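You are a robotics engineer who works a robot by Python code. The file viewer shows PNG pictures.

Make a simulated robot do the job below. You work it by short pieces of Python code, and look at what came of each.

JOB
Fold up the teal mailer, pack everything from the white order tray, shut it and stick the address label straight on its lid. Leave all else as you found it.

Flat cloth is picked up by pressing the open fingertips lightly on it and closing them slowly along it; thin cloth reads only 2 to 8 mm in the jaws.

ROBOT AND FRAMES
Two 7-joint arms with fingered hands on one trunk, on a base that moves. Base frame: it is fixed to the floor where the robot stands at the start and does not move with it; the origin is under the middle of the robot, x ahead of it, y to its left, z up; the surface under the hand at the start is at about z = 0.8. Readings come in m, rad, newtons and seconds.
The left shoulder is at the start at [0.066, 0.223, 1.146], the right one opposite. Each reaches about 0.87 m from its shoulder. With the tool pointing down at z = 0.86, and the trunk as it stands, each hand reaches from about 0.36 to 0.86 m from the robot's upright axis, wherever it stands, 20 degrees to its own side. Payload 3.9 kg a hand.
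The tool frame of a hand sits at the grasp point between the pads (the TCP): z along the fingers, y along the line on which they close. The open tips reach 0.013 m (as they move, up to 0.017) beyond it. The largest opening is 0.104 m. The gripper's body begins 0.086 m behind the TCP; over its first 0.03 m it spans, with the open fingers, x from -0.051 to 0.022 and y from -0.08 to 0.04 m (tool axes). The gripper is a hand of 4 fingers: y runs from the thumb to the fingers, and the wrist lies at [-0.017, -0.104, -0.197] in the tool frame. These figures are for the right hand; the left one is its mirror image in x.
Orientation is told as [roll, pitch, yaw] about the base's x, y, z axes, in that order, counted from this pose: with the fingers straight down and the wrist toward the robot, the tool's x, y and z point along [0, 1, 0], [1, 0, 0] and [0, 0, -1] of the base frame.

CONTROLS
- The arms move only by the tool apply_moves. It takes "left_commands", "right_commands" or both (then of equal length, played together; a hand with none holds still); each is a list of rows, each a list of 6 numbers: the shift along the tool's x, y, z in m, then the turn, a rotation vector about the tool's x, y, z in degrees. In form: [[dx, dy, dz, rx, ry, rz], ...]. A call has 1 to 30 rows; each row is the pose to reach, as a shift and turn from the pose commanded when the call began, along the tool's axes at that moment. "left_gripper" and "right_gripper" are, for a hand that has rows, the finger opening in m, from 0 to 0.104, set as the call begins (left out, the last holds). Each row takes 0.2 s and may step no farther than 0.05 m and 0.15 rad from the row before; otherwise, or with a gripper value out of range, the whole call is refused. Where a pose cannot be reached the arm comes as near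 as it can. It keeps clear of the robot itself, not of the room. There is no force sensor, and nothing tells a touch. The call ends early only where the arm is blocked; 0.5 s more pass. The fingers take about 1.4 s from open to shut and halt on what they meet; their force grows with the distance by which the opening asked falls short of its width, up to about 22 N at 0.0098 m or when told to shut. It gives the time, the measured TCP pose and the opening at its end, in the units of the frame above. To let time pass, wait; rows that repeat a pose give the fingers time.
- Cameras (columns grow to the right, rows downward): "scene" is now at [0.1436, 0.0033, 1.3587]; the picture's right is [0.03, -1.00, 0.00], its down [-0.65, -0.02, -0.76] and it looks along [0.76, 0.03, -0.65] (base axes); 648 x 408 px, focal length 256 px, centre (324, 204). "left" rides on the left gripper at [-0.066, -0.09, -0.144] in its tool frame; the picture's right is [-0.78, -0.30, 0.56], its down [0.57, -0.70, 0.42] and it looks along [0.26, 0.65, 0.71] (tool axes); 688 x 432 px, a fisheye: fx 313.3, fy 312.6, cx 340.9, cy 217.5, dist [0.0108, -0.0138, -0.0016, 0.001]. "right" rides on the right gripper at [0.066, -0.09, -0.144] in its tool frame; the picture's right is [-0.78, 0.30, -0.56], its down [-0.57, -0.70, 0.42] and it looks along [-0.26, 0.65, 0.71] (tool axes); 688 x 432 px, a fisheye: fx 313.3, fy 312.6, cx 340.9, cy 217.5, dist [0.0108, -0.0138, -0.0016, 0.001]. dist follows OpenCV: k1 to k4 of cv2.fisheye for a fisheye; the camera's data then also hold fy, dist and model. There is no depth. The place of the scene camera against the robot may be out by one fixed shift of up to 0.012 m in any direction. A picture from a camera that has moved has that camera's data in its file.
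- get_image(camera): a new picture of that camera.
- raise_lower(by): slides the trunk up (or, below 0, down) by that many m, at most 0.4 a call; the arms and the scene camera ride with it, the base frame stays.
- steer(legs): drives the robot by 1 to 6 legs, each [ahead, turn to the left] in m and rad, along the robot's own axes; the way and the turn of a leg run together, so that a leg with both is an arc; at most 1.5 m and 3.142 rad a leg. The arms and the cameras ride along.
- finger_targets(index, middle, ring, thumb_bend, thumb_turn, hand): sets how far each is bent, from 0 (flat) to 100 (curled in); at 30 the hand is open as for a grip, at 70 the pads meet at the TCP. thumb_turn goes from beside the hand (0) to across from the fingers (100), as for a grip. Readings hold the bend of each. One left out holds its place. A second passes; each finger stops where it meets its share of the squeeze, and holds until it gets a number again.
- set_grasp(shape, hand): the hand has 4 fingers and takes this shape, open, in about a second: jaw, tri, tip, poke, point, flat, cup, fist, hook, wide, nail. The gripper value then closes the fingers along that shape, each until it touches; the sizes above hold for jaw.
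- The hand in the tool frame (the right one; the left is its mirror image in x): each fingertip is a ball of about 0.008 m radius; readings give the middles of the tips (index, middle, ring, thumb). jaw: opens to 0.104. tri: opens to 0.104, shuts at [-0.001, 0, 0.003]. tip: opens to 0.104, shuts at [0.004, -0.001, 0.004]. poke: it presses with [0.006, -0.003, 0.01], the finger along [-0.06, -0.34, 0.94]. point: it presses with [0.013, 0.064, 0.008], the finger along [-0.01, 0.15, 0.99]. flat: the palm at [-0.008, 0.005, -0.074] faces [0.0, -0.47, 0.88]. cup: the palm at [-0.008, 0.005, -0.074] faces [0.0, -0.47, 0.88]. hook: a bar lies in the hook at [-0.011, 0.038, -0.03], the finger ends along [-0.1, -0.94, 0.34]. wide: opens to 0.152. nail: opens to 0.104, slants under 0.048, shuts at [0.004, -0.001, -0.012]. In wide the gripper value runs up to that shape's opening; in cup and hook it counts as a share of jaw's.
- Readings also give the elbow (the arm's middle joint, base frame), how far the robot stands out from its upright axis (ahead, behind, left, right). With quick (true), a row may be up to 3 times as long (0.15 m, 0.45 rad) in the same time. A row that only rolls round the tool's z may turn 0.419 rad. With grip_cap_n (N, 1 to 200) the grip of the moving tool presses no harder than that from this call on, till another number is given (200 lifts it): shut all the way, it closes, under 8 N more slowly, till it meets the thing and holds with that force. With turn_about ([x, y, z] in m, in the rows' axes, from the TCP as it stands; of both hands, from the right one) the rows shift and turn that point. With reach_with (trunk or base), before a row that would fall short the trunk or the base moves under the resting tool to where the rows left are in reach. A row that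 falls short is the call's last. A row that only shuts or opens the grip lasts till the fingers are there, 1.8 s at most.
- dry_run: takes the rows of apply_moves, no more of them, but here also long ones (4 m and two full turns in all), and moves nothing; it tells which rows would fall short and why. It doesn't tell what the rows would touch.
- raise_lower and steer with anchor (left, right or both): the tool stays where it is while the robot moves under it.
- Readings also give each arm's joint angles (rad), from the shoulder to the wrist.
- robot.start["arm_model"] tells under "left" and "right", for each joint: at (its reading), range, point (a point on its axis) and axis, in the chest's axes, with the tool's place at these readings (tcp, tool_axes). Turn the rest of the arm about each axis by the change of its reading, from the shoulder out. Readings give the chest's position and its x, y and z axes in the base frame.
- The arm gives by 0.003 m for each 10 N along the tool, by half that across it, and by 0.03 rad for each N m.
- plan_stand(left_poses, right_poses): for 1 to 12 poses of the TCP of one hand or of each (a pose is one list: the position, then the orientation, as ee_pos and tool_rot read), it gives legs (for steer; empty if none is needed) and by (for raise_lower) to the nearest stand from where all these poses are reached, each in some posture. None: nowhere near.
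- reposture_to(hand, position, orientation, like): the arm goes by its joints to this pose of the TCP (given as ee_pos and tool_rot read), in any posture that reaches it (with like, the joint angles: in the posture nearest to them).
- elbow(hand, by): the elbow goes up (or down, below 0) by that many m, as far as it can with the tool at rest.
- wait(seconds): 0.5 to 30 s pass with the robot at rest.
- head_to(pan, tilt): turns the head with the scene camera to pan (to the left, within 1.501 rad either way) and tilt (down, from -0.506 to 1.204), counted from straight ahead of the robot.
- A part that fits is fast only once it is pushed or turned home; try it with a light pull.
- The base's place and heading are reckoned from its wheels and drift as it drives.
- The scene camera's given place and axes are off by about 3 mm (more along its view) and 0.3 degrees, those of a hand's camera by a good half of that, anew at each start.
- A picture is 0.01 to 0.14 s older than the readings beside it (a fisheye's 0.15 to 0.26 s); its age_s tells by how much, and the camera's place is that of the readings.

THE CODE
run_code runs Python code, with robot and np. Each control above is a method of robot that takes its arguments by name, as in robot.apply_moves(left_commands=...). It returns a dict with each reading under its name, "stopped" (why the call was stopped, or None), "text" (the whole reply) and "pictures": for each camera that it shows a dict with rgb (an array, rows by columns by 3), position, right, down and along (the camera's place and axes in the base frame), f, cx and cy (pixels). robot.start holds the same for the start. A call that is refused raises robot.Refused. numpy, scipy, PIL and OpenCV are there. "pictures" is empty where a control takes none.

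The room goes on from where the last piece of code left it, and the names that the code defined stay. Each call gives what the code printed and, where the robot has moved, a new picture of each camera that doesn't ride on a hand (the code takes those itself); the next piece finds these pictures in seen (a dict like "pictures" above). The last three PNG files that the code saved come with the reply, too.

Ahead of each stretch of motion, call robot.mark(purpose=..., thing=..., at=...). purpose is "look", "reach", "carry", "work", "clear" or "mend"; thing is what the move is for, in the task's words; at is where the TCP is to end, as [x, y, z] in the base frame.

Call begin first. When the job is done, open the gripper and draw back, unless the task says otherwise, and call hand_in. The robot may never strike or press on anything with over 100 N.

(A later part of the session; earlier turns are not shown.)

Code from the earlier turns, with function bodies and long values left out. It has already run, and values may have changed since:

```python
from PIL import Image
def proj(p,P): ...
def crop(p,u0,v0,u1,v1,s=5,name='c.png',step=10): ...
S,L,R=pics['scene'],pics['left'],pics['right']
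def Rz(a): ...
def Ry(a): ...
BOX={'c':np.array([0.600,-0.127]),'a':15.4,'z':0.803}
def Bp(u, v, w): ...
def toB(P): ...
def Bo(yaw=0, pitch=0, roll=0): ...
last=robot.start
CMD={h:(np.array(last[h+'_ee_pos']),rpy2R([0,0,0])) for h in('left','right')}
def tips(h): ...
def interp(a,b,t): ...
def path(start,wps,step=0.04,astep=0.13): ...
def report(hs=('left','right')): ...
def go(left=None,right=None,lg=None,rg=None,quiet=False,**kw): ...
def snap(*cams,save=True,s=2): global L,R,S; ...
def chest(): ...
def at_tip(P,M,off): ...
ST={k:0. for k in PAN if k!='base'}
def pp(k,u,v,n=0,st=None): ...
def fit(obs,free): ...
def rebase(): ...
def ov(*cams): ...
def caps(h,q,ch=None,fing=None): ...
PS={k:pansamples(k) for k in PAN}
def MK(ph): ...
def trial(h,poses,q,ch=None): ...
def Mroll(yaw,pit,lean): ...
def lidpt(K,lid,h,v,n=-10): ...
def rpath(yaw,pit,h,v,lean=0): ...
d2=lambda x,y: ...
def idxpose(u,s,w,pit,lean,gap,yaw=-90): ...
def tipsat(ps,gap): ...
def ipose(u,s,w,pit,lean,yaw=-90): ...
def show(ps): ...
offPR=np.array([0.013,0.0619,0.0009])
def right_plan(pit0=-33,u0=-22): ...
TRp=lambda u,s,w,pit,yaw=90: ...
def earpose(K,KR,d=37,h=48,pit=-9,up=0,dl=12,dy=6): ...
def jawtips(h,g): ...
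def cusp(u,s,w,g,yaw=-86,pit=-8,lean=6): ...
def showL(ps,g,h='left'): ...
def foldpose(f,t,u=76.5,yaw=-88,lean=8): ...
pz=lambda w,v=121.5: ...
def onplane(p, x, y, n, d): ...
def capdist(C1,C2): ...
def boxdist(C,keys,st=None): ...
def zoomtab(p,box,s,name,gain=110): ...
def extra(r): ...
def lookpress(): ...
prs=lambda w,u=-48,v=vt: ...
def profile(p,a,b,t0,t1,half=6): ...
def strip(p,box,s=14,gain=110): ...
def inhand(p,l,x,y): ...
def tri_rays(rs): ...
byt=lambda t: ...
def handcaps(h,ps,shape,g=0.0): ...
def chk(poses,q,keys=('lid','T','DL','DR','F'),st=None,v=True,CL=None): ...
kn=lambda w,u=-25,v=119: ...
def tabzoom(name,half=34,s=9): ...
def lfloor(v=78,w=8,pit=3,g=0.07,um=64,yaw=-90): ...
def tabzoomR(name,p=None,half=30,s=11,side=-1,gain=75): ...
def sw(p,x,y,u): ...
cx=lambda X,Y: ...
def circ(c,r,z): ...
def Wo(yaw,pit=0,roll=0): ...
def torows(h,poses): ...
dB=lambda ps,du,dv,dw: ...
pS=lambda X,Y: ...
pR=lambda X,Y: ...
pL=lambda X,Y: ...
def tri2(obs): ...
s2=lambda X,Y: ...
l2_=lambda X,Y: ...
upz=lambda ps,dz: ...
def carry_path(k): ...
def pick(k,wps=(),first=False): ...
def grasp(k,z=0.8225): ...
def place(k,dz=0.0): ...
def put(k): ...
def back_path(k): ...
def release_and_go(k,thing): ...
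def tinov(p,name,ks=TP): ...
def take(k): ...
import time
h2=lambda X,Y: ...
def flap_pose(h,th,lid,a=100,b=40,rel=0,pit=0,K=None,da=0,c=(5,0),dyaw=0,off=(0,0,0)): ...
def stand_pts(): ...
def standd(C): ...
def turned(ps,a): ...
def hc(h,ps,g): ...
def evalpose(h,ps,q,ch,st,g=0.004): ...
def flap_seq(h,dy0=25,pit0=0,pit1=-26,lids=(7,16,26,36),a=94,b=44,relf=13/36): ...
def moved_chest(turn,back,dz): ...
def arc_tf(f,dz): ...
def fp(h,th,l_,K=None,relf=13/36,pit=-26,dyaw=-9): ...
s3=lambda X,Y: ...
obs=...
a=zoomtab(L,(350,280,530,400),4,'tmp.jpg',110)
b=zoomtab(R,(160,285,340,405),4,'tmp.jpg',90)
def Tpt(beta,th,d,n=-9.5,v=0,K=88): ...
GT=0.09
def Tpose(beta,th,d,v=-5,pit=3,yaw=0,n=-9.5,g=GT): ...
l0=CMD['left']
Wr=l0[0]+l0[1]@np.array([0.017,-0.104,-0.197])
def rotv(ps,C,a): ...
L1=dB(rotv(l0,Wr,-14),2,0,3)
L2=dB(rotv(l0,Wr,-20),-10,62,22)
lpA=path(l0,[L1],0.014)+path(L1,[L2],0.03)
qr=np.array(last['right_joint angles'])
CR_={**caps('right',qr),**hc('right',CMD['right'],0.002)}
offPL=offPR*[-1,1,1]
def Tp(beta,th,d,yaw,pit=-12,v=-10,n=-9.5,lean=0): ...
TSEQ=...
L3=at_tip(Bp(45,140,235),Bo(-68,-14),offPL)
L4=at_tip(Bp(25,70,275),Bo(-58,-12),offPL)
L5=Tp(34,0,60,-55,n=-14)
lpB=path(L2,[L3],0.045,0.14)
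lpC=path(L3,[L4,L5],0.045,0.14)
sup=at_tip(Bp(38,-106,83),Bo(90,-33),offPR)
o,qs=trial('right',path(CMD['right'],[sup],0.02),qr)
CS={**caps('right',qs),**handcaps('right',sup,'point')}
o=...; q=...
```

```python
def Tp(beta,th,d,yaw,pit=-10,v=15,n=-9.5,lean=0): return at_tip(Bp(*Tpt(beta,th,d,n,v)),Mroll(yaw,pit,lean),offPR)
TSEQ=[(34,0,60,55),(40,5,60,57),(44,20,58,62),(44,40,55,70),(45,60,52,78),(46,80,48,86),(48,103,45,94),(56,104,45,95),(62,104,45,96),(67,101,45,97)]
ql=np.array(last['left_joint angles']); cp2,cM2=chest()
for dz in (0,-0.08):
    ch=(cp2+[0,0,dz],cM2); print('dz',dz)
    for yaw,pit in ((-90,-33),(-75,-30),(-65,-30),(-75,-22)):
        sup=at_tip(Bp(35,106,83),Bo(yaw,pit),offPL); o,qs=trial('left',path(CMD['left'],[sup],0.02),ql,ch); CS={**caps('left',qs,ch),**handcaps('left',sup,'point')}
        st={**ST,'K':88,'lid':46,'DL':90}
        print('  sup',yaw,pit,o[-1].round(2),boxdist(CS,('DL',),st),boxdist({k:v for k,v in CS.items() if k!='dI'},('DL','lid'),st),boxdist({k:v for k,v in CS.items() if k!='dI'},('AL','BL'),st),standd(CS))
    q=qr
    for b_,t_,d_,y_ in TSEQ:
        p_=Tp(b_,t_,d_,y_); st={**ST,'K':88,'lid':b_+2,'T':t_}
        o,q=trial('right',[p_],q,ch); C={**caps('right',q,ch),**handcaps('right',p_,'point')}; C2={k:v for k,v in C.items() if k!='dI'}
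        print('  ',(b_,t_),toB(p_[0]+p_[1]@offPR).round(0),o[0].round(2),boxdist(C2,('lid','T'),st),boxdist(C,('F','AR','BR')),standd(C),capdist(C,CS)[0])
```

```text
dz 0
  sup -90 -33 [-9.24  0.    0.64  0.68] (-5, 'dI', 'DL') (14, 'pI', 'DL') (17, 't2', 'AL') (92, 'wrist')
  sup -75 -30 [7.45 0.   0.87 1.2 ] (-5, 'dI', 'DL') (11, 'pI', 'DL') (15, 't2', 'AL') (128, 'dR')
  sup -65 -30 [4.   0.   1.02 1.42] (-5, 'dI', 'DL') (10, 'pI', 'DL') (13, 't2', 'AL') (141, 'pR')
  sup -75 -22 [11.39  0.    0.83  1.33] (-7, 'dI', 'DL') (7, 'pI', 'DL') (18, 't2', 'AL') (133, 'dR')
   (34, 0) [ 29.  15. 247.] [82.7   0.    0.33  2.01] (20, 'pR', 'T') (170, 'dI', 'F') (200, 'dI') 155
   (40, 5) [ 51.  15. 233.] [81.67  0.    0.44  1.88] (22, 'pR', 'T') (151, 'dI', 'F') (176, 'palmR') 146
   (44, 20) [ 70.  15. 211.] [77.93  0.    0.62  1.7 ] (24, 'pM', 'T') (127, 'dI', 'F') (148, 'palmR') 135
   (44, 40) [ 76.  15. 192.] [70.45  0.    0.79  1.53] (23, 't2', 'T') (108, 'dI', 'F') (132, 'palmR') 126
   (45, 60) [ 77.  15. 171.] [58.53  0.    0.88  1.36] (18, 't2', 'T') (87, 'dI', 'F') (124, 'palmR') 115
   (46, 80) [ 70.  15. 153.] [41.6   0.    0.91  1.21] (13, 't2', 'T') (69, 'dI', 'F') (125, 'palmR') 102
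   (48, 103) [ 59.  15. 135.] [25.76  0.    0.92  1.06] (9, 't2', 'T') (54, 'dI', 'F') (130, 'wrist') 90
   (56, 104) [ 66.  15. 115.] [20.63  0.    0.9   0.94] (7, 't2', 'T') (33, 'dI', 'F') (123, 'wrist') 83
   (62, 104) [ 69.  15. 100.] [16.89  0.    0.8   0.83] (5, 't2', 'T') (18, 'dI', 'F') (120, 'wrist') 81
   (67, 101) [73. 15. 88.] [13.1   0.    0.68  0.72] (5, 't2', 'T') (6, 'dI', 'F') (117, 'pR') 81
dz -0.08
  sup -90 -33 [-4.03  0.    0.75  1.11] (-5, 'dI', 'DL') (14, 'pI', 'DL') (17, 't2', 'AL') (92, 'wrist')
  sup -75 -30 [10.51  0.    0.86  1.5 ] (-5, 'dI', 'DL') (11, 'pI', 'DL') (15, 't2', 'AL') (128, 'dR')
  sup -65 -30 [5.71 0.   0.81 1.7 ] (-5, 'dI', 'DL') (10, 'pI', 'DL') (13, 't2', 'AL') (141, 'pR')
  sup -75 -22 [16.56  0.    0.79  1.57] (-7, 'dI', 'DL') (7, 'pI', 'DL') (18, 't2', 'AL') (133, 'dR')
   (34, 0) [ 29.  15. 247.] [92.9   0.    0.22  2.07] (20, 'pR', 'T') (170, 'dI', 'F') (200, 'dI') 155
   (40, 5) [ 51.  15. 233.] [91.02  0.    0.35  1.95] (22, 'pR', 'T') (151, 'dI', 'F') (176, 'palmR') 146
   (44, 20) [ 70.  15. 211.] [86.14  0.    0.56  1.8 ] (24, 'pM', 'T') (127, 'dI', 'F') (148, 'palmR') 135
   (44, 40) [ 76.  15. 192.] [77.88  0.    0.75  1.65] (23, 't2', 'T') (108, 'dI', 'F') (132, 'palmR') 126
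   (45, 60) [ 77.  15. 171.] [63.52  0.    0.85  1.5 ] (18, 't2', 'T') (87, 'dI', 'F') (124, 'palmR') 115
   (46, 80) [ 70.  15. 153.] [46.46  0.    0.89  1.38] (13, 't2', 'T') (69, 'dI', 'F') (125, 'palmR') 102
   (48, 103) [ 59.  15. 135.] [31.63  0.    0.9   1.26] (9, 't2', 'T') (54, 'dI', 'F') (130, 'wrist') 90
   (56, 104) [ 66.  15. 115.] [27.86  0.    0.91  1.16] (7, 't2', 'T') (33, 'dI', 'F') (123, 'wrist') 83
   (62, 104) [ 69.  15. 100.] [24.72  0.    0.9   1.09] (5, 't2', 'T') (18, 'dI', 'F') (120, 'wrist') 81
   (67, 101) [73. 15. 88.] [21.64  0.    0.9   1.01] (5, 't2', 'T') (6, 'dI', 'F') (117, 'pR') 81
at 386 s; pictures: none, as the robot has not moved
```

```python
r0=CMD['right']; Wr=r0[0]+r0[1]@np.array([-0.017,-0.104,-0.197])
R1_=dB(rotv(r0,Wr,-14),5,0,4); R2_=dB(rotv(r0,Wr,-20),-5,-62,26)
R3_=at_tip(Bp(35,-140,262),Bo(66,-12),offPR); R4_=at_tip(Bp(22,-70,280),Bo(58,-10),offPR); R5_=Tp(34,0,60,55,n=-13)
rpA=path(r0,[R1_],0.016)+path(R1_,[R2_],0.03); rpB=path(R2_,[R3_],0.048,0.14); rpC=path(R3_,[R4_,R5_],0.045,0.14)
q=qr; CL_={**caps('left',ql),**hc('left',CMD['left'],0.002)}; mins=[]
for i,p_ in enumerate(rpA+rpB+rpC):
    o,q=trial('right',[p_],q); C={**caps('right',q),**handcaps('right',p_,'jaw' if i<len(rpA+rpB) else 'point',0.022)}
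    print(i,o[0].round(2),boxdist(C,('lid','T')),boxdist(C,('DR',)),boxdist(C,('F','AR')),capdist(C,CL_)[0])
robot.mark(purpose='clear',thing='right dust flap',at=R2_[0].round(3).tolist())
r=go(right=[r0],rg=0.022,quiet=True)
r=go(right=rpA)
time.sleep(0.3); snap('scene','left','right',save=False); ST.update(DR=90); ov('left','right'); crop(S,200,170,420,310,6,'a.png')
```

```text
0 [8.85 0.   0.92 1.02] (11, 'palmI', 'T') (7, 't2', 'DR') (32, 't2', 'AR') 154
1 [7.75 0.   0.95 1.01] (16, 'palmI', 'T') (10, 't2', 'DR') (28, 't2', 'AR') 155
2 [6.52 0.   0.97 1.  ] (22, 'palmI', 'T') (11, 'dI', 'DR') (25, 't2', 'AR') 155
3 [5.11 0.   0.97 1.04] (26, 'palmI', 'T') (-3, 'dI', 'DR') (34, 't2', 'AR') 176
4 [3.56 0.   0.96 1.07] (35, 'pI', 'T') (15, 'dI', 'DR') (50, 't2', 'AR') 197
5 [1.9  0.   0.95 1.09] (44, 'pI', 'T') (35, 'dI', 'DR') (62, 'dR', 'AR') 218
6 [13.86  0.    1.08  1.35] (37, 'pI', 'T') (42, 'dI', 'DR') (91, 'dI', 'AR') 228
7 [28.86  0.    0.96  1.55] (39, 'pI', 'T') (51, 'dI', 'DR') (119, 'dI', 'AR') 238
8 [44.11  0.    0.79  1.72] (51, 'dI', 'T') (64, 'dI', 'DR') (146, 'dI', 'AR') 250
9 [60.22  0.    0.65  1.86] (65, 'dI', 'T') (84, 'dI', 'DR') (174, 'dI', 'AR') 264
10 [74.46  0.    0.56  1.95] (20, 'dI', 'T') (79, 'dI', 'DR') (186, 'dI', 'AR') 201
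11 [88.87  0.    0.5   2.02] (28, 'dI', 'T') (94, 'dI', 'DR') (201, 'dI', 'AR') 174
12 [93.93  0.    0.48  2.  ] (19, 'dI', 'T') (99, 't1', 'DR') (193, 'dI', 'F') 144
13 [97.61  0.    0.35  1.97] (11, 'dI', 'T') (91, 't1', 'DR') (183, 'dI', 'F') 114
14 [99.54  0.    0.24  1.95] (4, 'dI', 'T') (92, 't1', 'DR') (173, 'dI', 'F') 84
right tcpB [  53.4 -157.2  138.8] errB [-3.   7.8 -0.6] aerr [-0.   0.1  0.3] gap 0.0373 jaw bend [48.0, 62.0, 62.0, 61.0, 100.0]
   tipsB [[42.1, -123.4, 149.8], [63.8, -138.5, 143.8], [83.8, -139.5, 146.8], [53.9, -173.4, 126.3]] q [0.888, 0.909, -1.499, 1.11, -0.267, 1.04, 1.075]
at 390 s; pictures: scene, left.png, right.png, a.png
```

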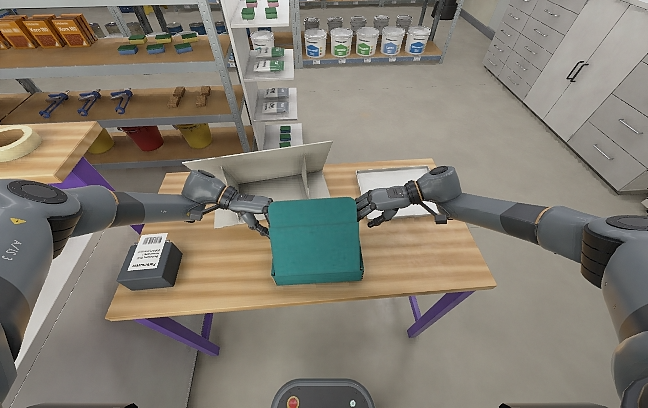

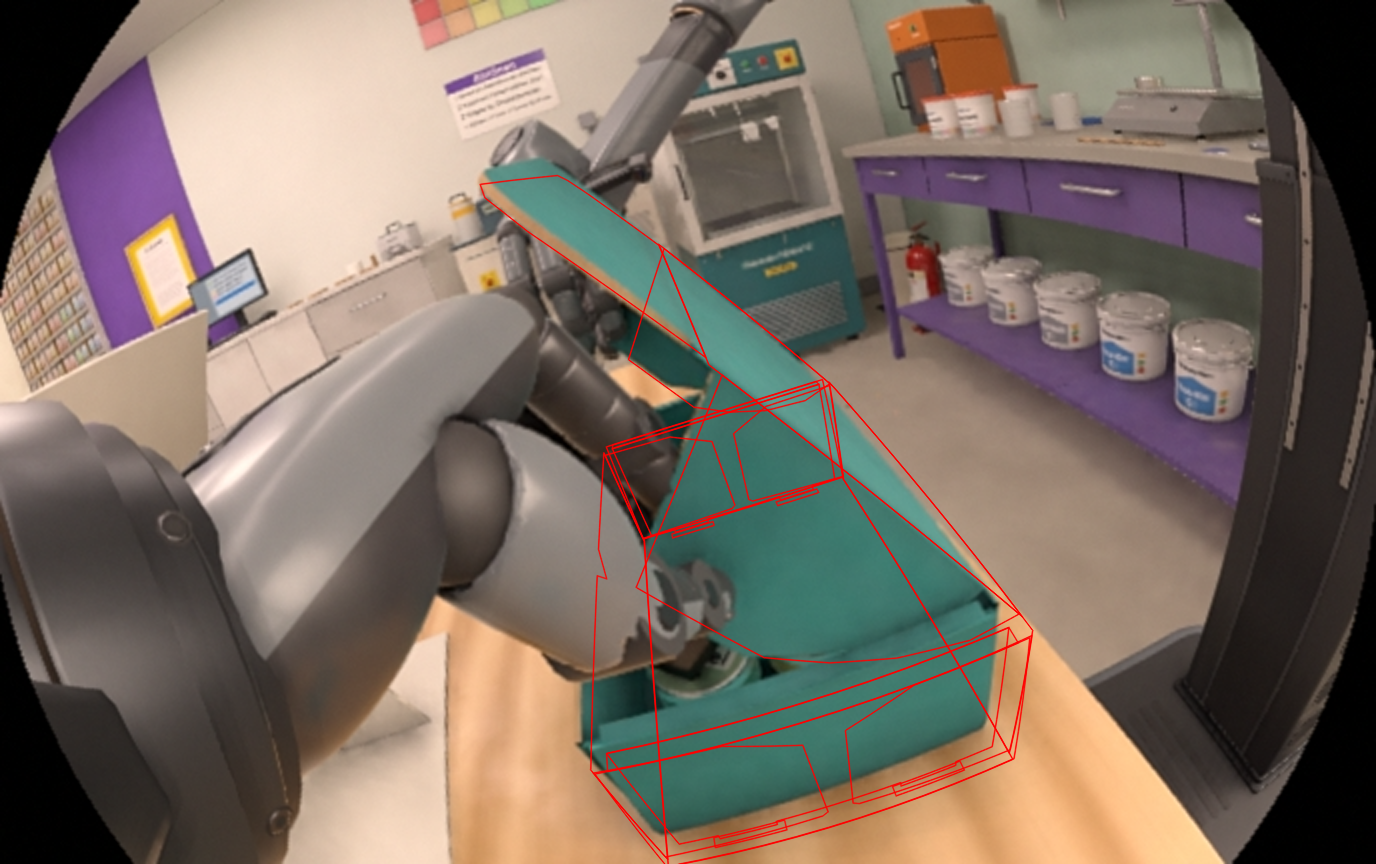

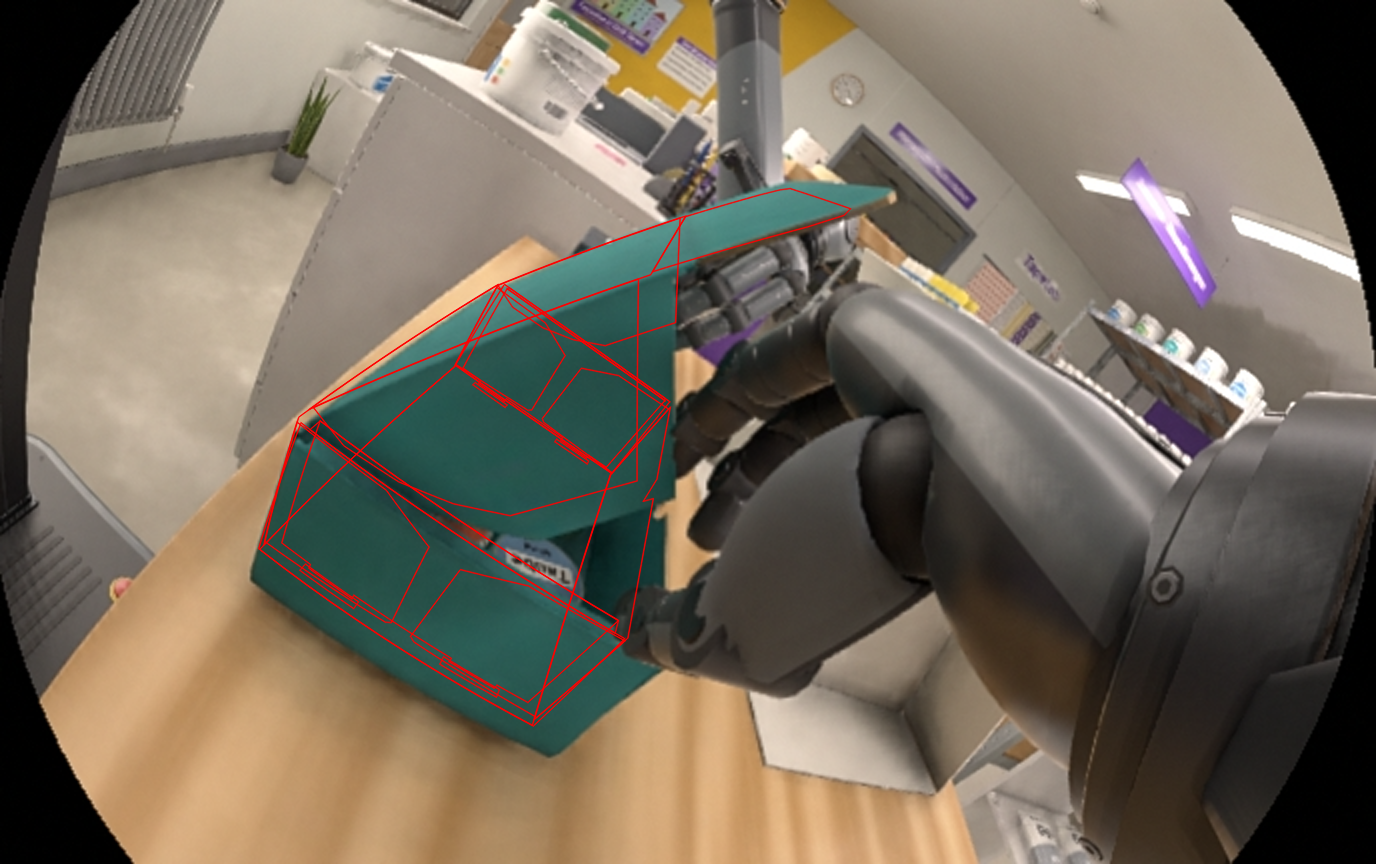

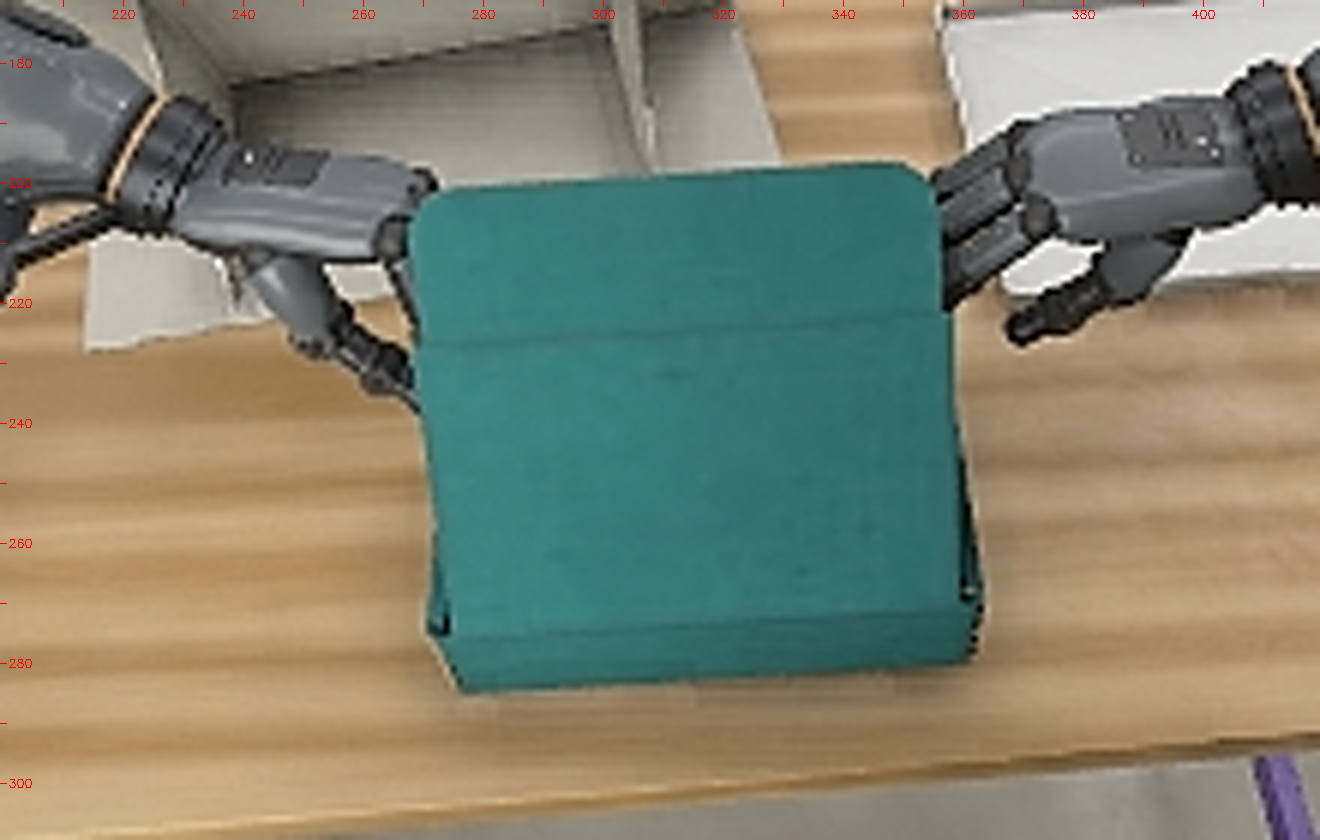

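```python
c0=CMD['right']; m1=dB(c0,-2,22,0); m2=dB(c0,12,26,2); m3=dB(c0,26,22,4)
robot.mark(purpose='mend',thing='right dust flap',at=m3[0].round(3).tolist())
r=go(right=[interp(c0,m1,0.5),m1,m2,m3]); report(['left'])
time.sleep(0.3); snap('scene','left','right',save=True); crop(S,200,170,420,310,6,'scene.png')
```

```text
right tcpB [  80.1 -136.4  143. ] errB [-2.3  6.6 -0.4] aerr [0.3 0.4 0.5] gap 0.0218 jaw bend [65.0, 62.0, 62.0, 62.0, 100.0]
   tipsB [[71.7, -121.9, 146.7], [90.4, -117.7, 148.1], [110.4, -118.7, 151.0], [80.5, -152.5, 130.4]] q [0.935, 0.808, -1.51, 0.981, -0.255, 1.079, 1.098]
left tcpB [ 24.4 100.8 134.7] errB [ 1.7 -7.4  4.1] aerr [ 0.6  0.4 -0.2] gap 0.0002 jaw bend [65.0, 70.0, 72.0, 68.0, 100.0]
   tipsB [[15.8, 89.7, 137.2], [32.9, 93.4, 128.9], [50.7, 97.6, 124.1], [22.3, 107.3, 131.5]] q [1.108, 0.852, -1.976, 1.031, 0.101, 1.222, 1.175]
at 391 s; pictures: scene, left.png, right.png, scene.png
```

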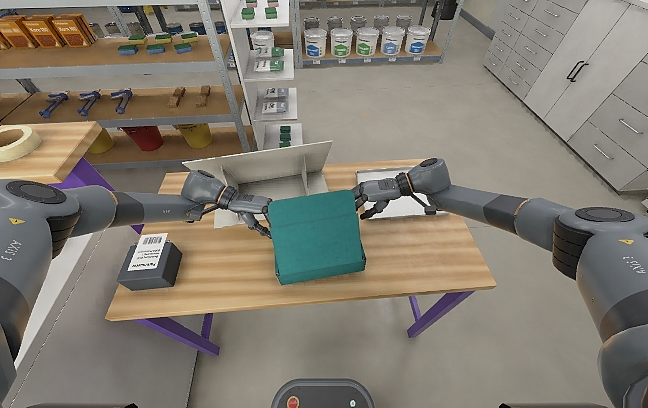

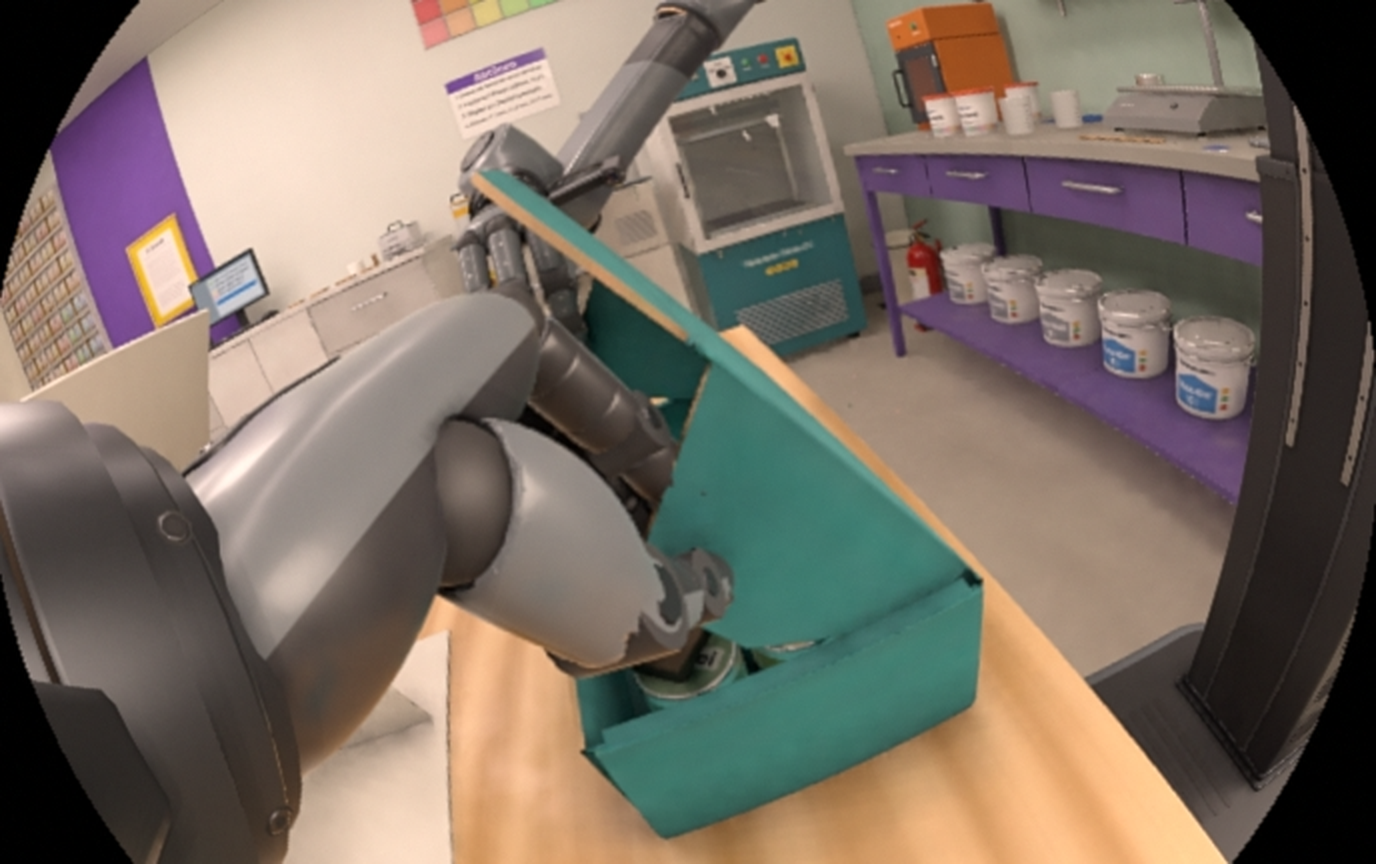

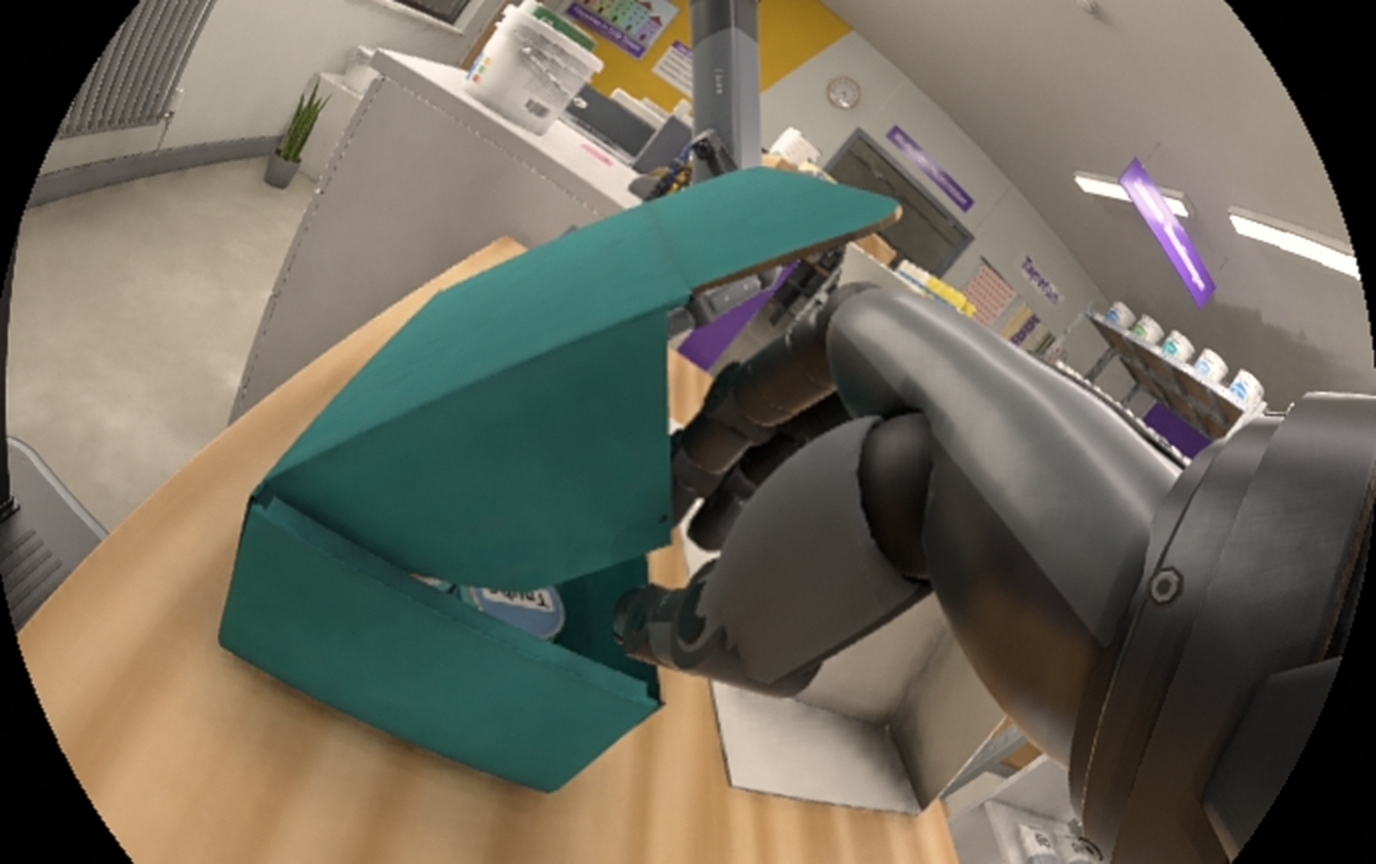

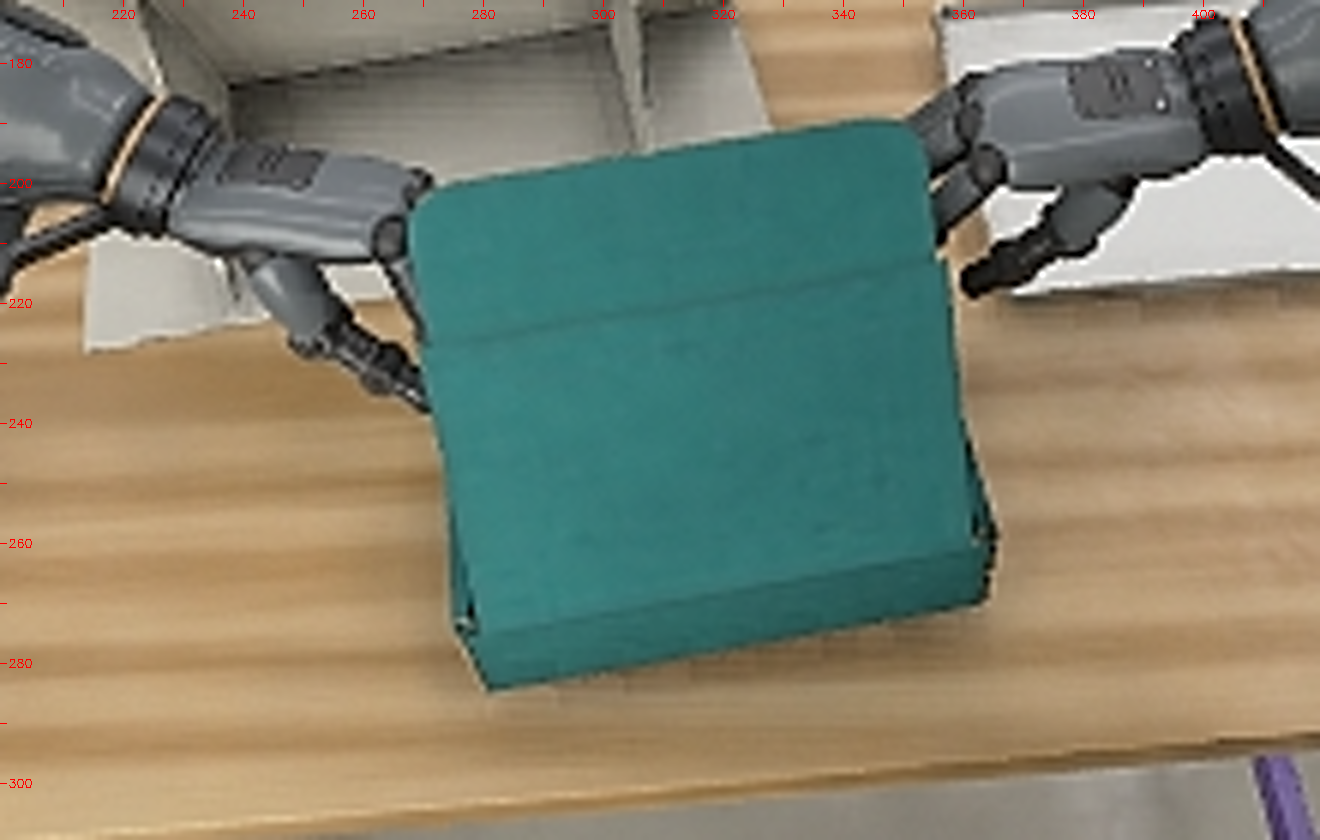

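```python
import time
time.sleep(0.3)
snap('scene','left','right')
from PIL import Image
Image.fromarray(S['rgb']).resize((1296,816),Image.LANCZOS).save('/tmp/s.png')
Image.fromarray(L['rgb']).resize((1376,864),Image.LANCZOS).save('/tmp/l.png')
Image.fromarray(R['rgb']).resize((1376,864),Image.LANCZOS).save('/tmp/r.png')
print(BOX,ST)
print(CMD)
print(last.get('text') if isinstance(last,dict) else last)
```

```text
{'c': array([ 0.60018   , -0.16690561]), 'a': 7.042306490460931, 'z': 0.8035} {'F': 87.80214118273224, 'K': 87.09737365683648, 'FL': 90, 'FR': 90, 'KL': 90, 'KR': 90, 'lid': 36.924090082671235, 'T': 1.285787692287649, 'DL': 98, 'DR': 90, 'AL': 90, 'BL': 82, 'CL': 98, 'AR': 90, 'BR': 85, 'CR': 95, 'du': 0.0, 'dv': 0.0, 'dw': 0, 'da': 0.0, 'pit': 0, 'rol': 0}
{'left': (array([ 0.60942473, -0.05672047,  0.93410858]), array([[ 0.92625101,  0.21493702, -0.30961452],
       [ 0.04597112, -0.87975288, -0.47320347],
       [-0.37409321,  0.42407186, -0.82475289]])), 'right': (array([ 0.69953409, -0.29879787,  0.94686802]), array([[-0.98669   , -0.12715664, -0.10136087],
       [-0.15888999,  0.88649999,  0.43459376],
       [ 0.03459493,  0.44491454, -0.8949046 ]]))}
time: 391.0
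left_ee_pos: [0.612, -0.0639, 0.9382]
left_tool_rot: [-0.431, -0.426, -1.333]
left_finger_gap: 0.0002
left_shape: jaw
left_bend: [65.0, 70.0, 72.0, 68.0, 100.0]
left_fingertips: [[-0.0081, 0.0101, 0.0058], [0.0106, 0.0052, 0.0047], [0.0285, 0.0013, 0.0003], [-0.0011, -0.0074, 0.0007]]
left_joint angles: [1.108, 0.852, -1.976, 1.031, 0.101, 1.222, 1.175]
left_elbow: [0.398, 0.1551, 1.2669]
right_ee_pos: [0.6964, -0.2925, 0.9465]
right_tool_rot: [0.046, -0.467, 1.719]
right_finger_gap: 0.0218
right_shape: jaw
right_bend: [65.0, 62.0, 62.0, 62.0, 100.0]
right_fingertips: [[0.0079, 0.0148, 0.0037], [-0.0109, 0.0188, 0.0033], [-0.0307, 0.0188, -0.0009], [-0.0002, -0.02, 0.004]]
right_joint angles: [0.935, 0.808, -1.51, 0.981, -0.255, 1.079, 1.098]
right_elbow: [0.4677, -0.5951, 1.2308]
right joints allow a turn about the tool's z of: [4.363, -0.873]
trunk travel left (down, up): [-0.795, 0.145]
robot x, y, heading: [0.1245, -0.2582, 0.104]
stands out: [0.644, 0.235, 0.456, 0.445]
chest position: [0.125, -0.2551, 1.3395]
chest axes: [[0.9939, 0.1102, -0.0001], [-0.1102, 0.9939, 0.0001], [0.0001, -0.0001, 1.0]]
head pan, tilt: [0.0, 0.901]
at 391 s; pictures: s.png, l.png, r.png
```

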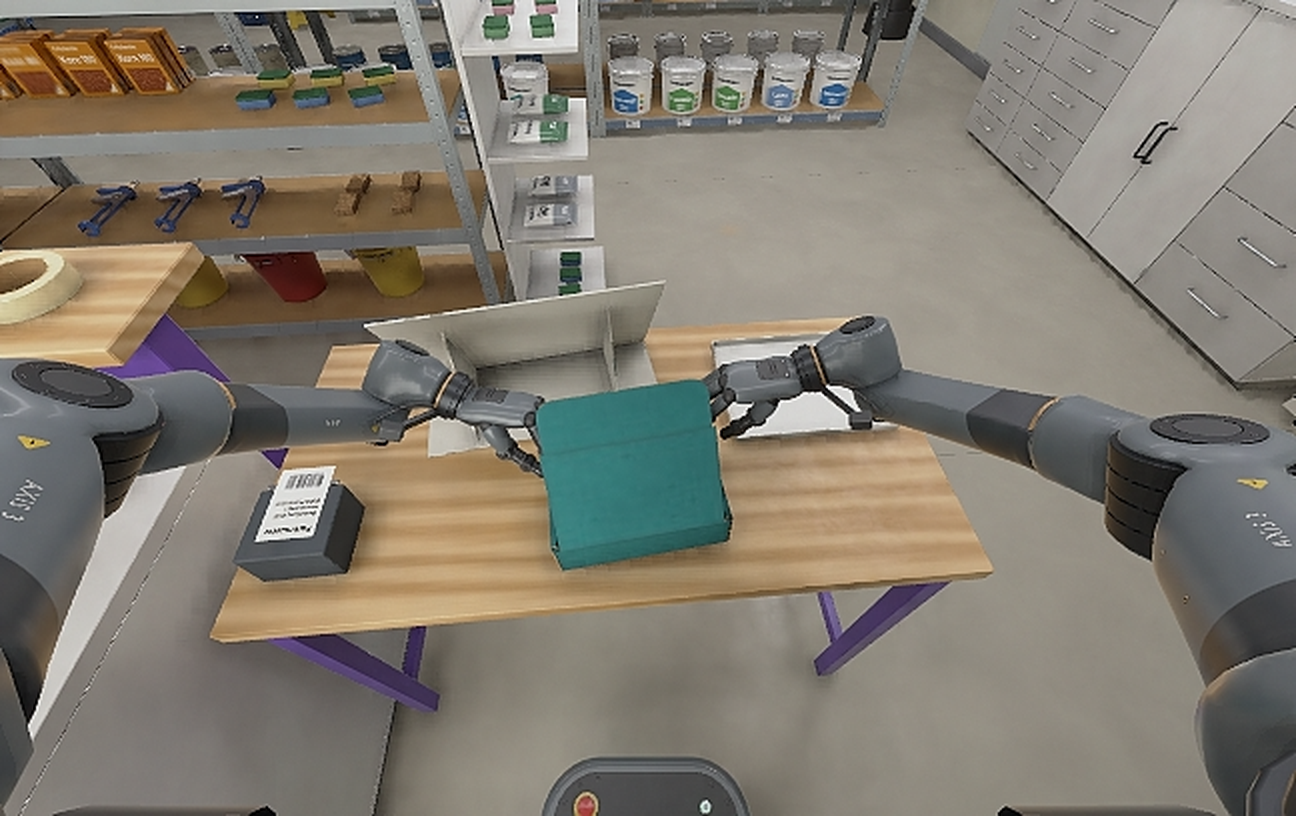

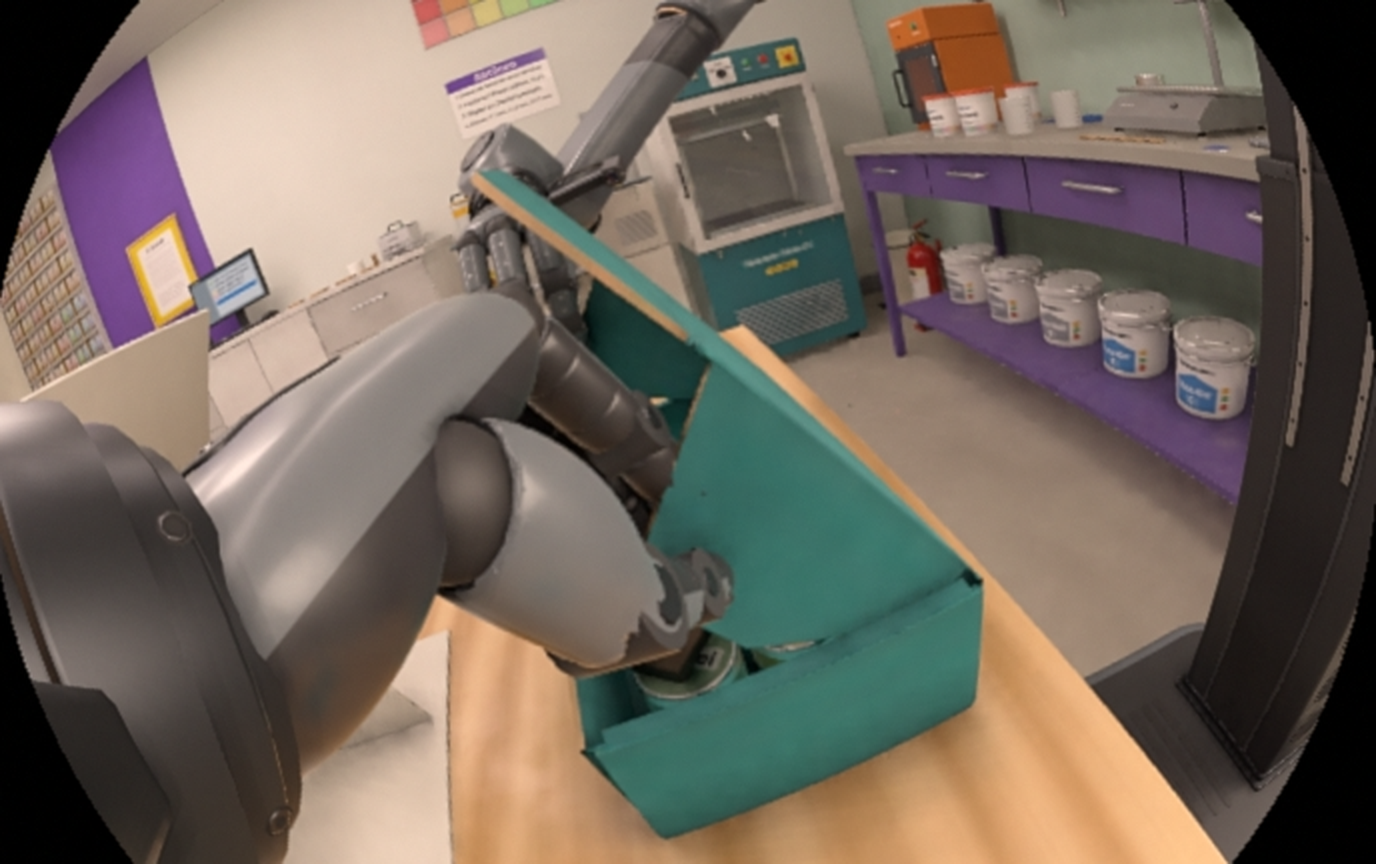

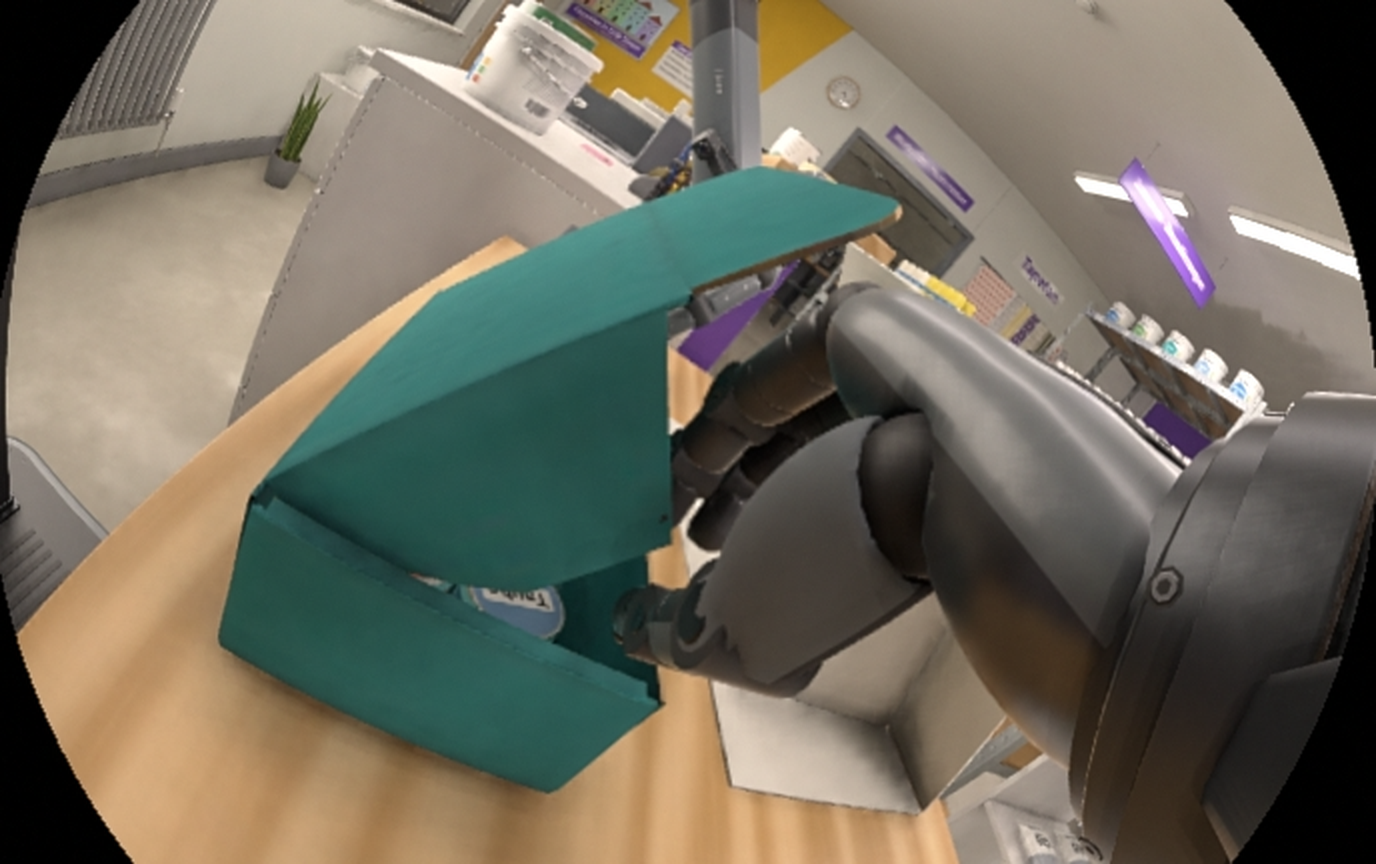

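```python
import inspect
im=Image.fromarray(R['rgb']).crop((270,170,410,330)).resize((1120,1280),Image.LANCZOS)
im=Image.fromarray(np.clip(np.asarray(im).astype(float)*1.8,0,255).astype(np.uint8)); im.save('/tmp/z.png')
```

```text
at 391 s; pictures: z.png
```

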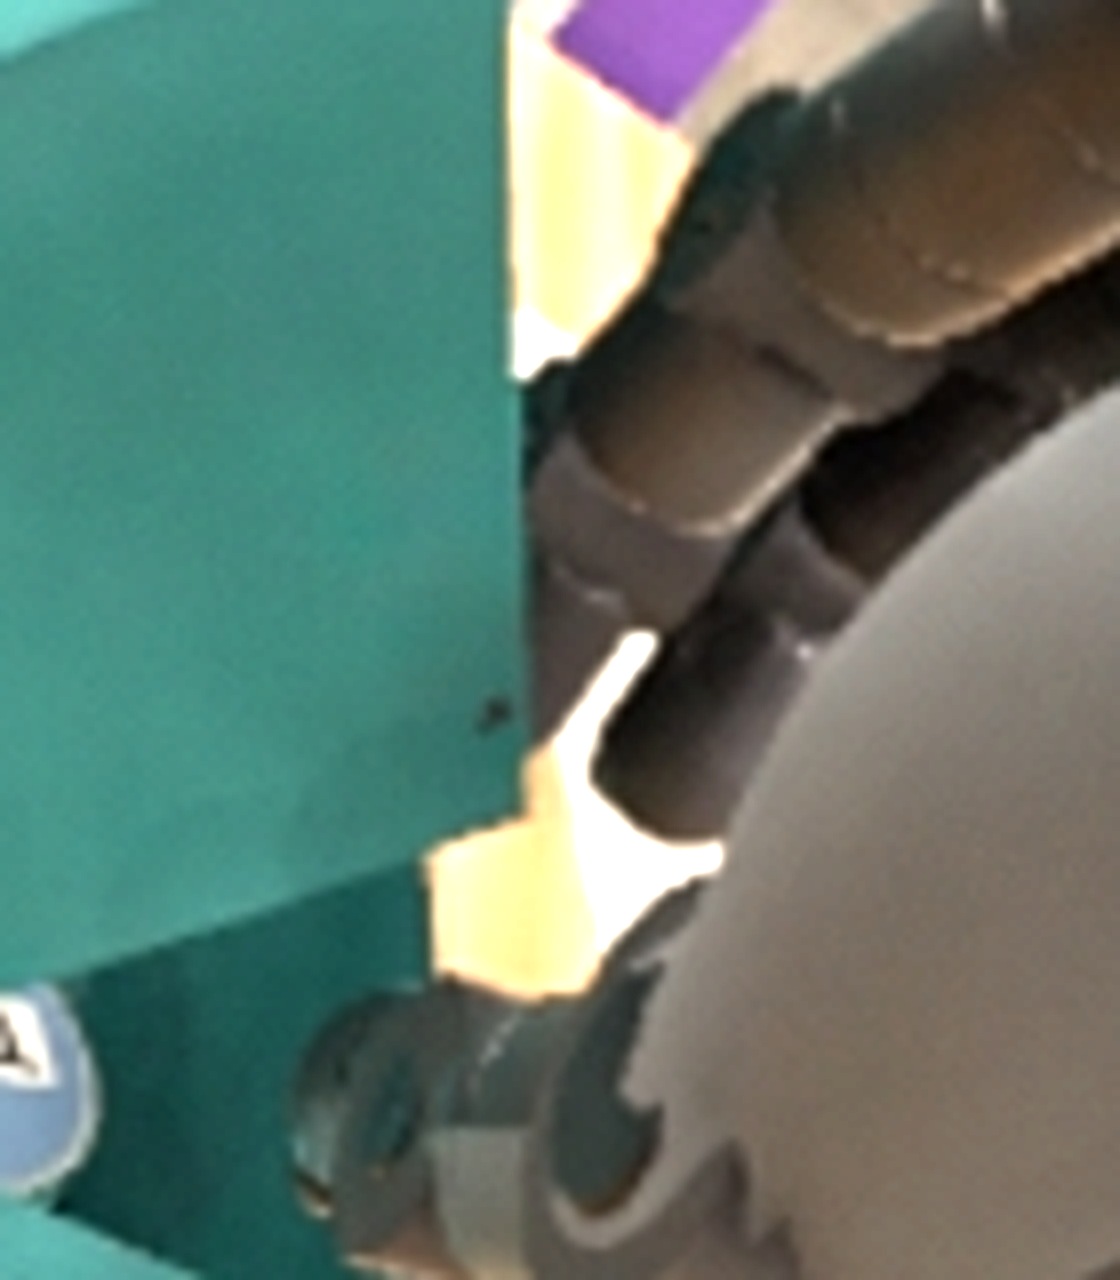

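```python
print('R tips px',proj(R,tips('right')).round(1).tolist())
print('L tips px',proj(L,tips('left')).round(1).tolist())
report()
im=Image.fromarray(L['rgb']).crop((290,200,410,340)).resize((1080,1260),Image.LANCZOS)
im=Image.fromarray(np.clip(np.asarray(im).astype(float)*1.6,0,255).astype(np.uint8)); im.save('/tmp/z.png')
print({k:(np.round(v.min(0)).tolist(),np.round(v.max(0)).tolist()) for k,v in PS.items()})
ov('left','right')
```

```text
R tips px [[332.3, 254.4], [358.1, 265.2], [385.2, 279.0], [323.9, 310.4]]
L tips px [[352.3, 260.0], [329.6, 281.9], [304.8, 299.6], [347.5, 287.7]]
left tcpB [ 24.4 100.8 134.7] errB [ 1.7 -7.4  4.1] aerr [ 0.6  0.4 -0.2] gap 0.0002 jaw bend [65.0, 70.0, 72.0, 68.0, 100.0]
   tipsB [[15.8, 89.7, 137.2], [32.9, 93.4, 128.9], [50.7, 97.6, 124.1], [22.3, 107.3, 131.5]] q [1.108, 0.852, -1.976, 1.031, 0.101, 1.222, 1.175]
right tcpB [  80.1 -136.4  143. ] errB [-2.3  6.6 -0.4] aerr [0.3 0.4 0.5] gap 0.0218 jaw bend [65.0, 62.0, 62.0, 62.0, 100.0]
   tipsB [[71.7, -121.9, 146.7], [90.4, -117.7, 148.1], [110.4, -118.7, 151.0], [80.5, -152.5, 130.4]] q [0.935, 0.808, -1.51, 0.981, -0.255, 1.079, 1.098]
{'base': ([-73.0, -124.0, 0.0], [73.0, 124.0, 0.0]), 'F': ([73.0, -121.0, 0.0], [148.0, 121.0, 0.0]), 'K': ([-148.0, -121.0, 0.0], [-73.0, 121.0, 0.0]), 'FL': ([76.0, 121.0, 0.0], [146.0, 190.0, 0.0]), 'FR': ([76.0, -190.0, 0.0], [146.0, -121.0, 0.0]), 'KL': ([-146.0, 121.0, 0.0], [-76.0, 190.0, 0.0]), 'KR': ([-146.0, -190.0, 0.0], [-76.0, -121.0, 0.0]), 'lid': ([-290.0, -114.0, 0.0], [-148.0, 114.0, 0.0]), 'T': ([-358.0, -108.0, 0.0], [-290.0, 108.0, 0.0]), 'DL': ([-286.0, 114.0, 0.0], [-151.0, 179.0, 0.0]), 'DR': ([-286.0, -179.0, 0.0], [-151.0, -114.0, 0.0]), 'AL': ([-74.0, 124.0, 0.0], [74.0, 201.0, 0.0]), 'BL': ([-70.0, 201.0,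 0.0], [70.0, 208.0, 0.0]), 'CL': ([-70.0, 208.0, 0.0], [70.0, 283.0, 0.0]), 'AR': ([-74.0, -201.0, 0.0], [74.0, -124.0, 0.0]), 'BR': ([-70.0, -208.0, 0.0], [70.0, -201.0, 0.0]), 'CR': ([-70.0, -283.0, 0.0], [70.0, -208.0, 0.0])}
at 391 s; pictures: z.png, left.png, right.png
```

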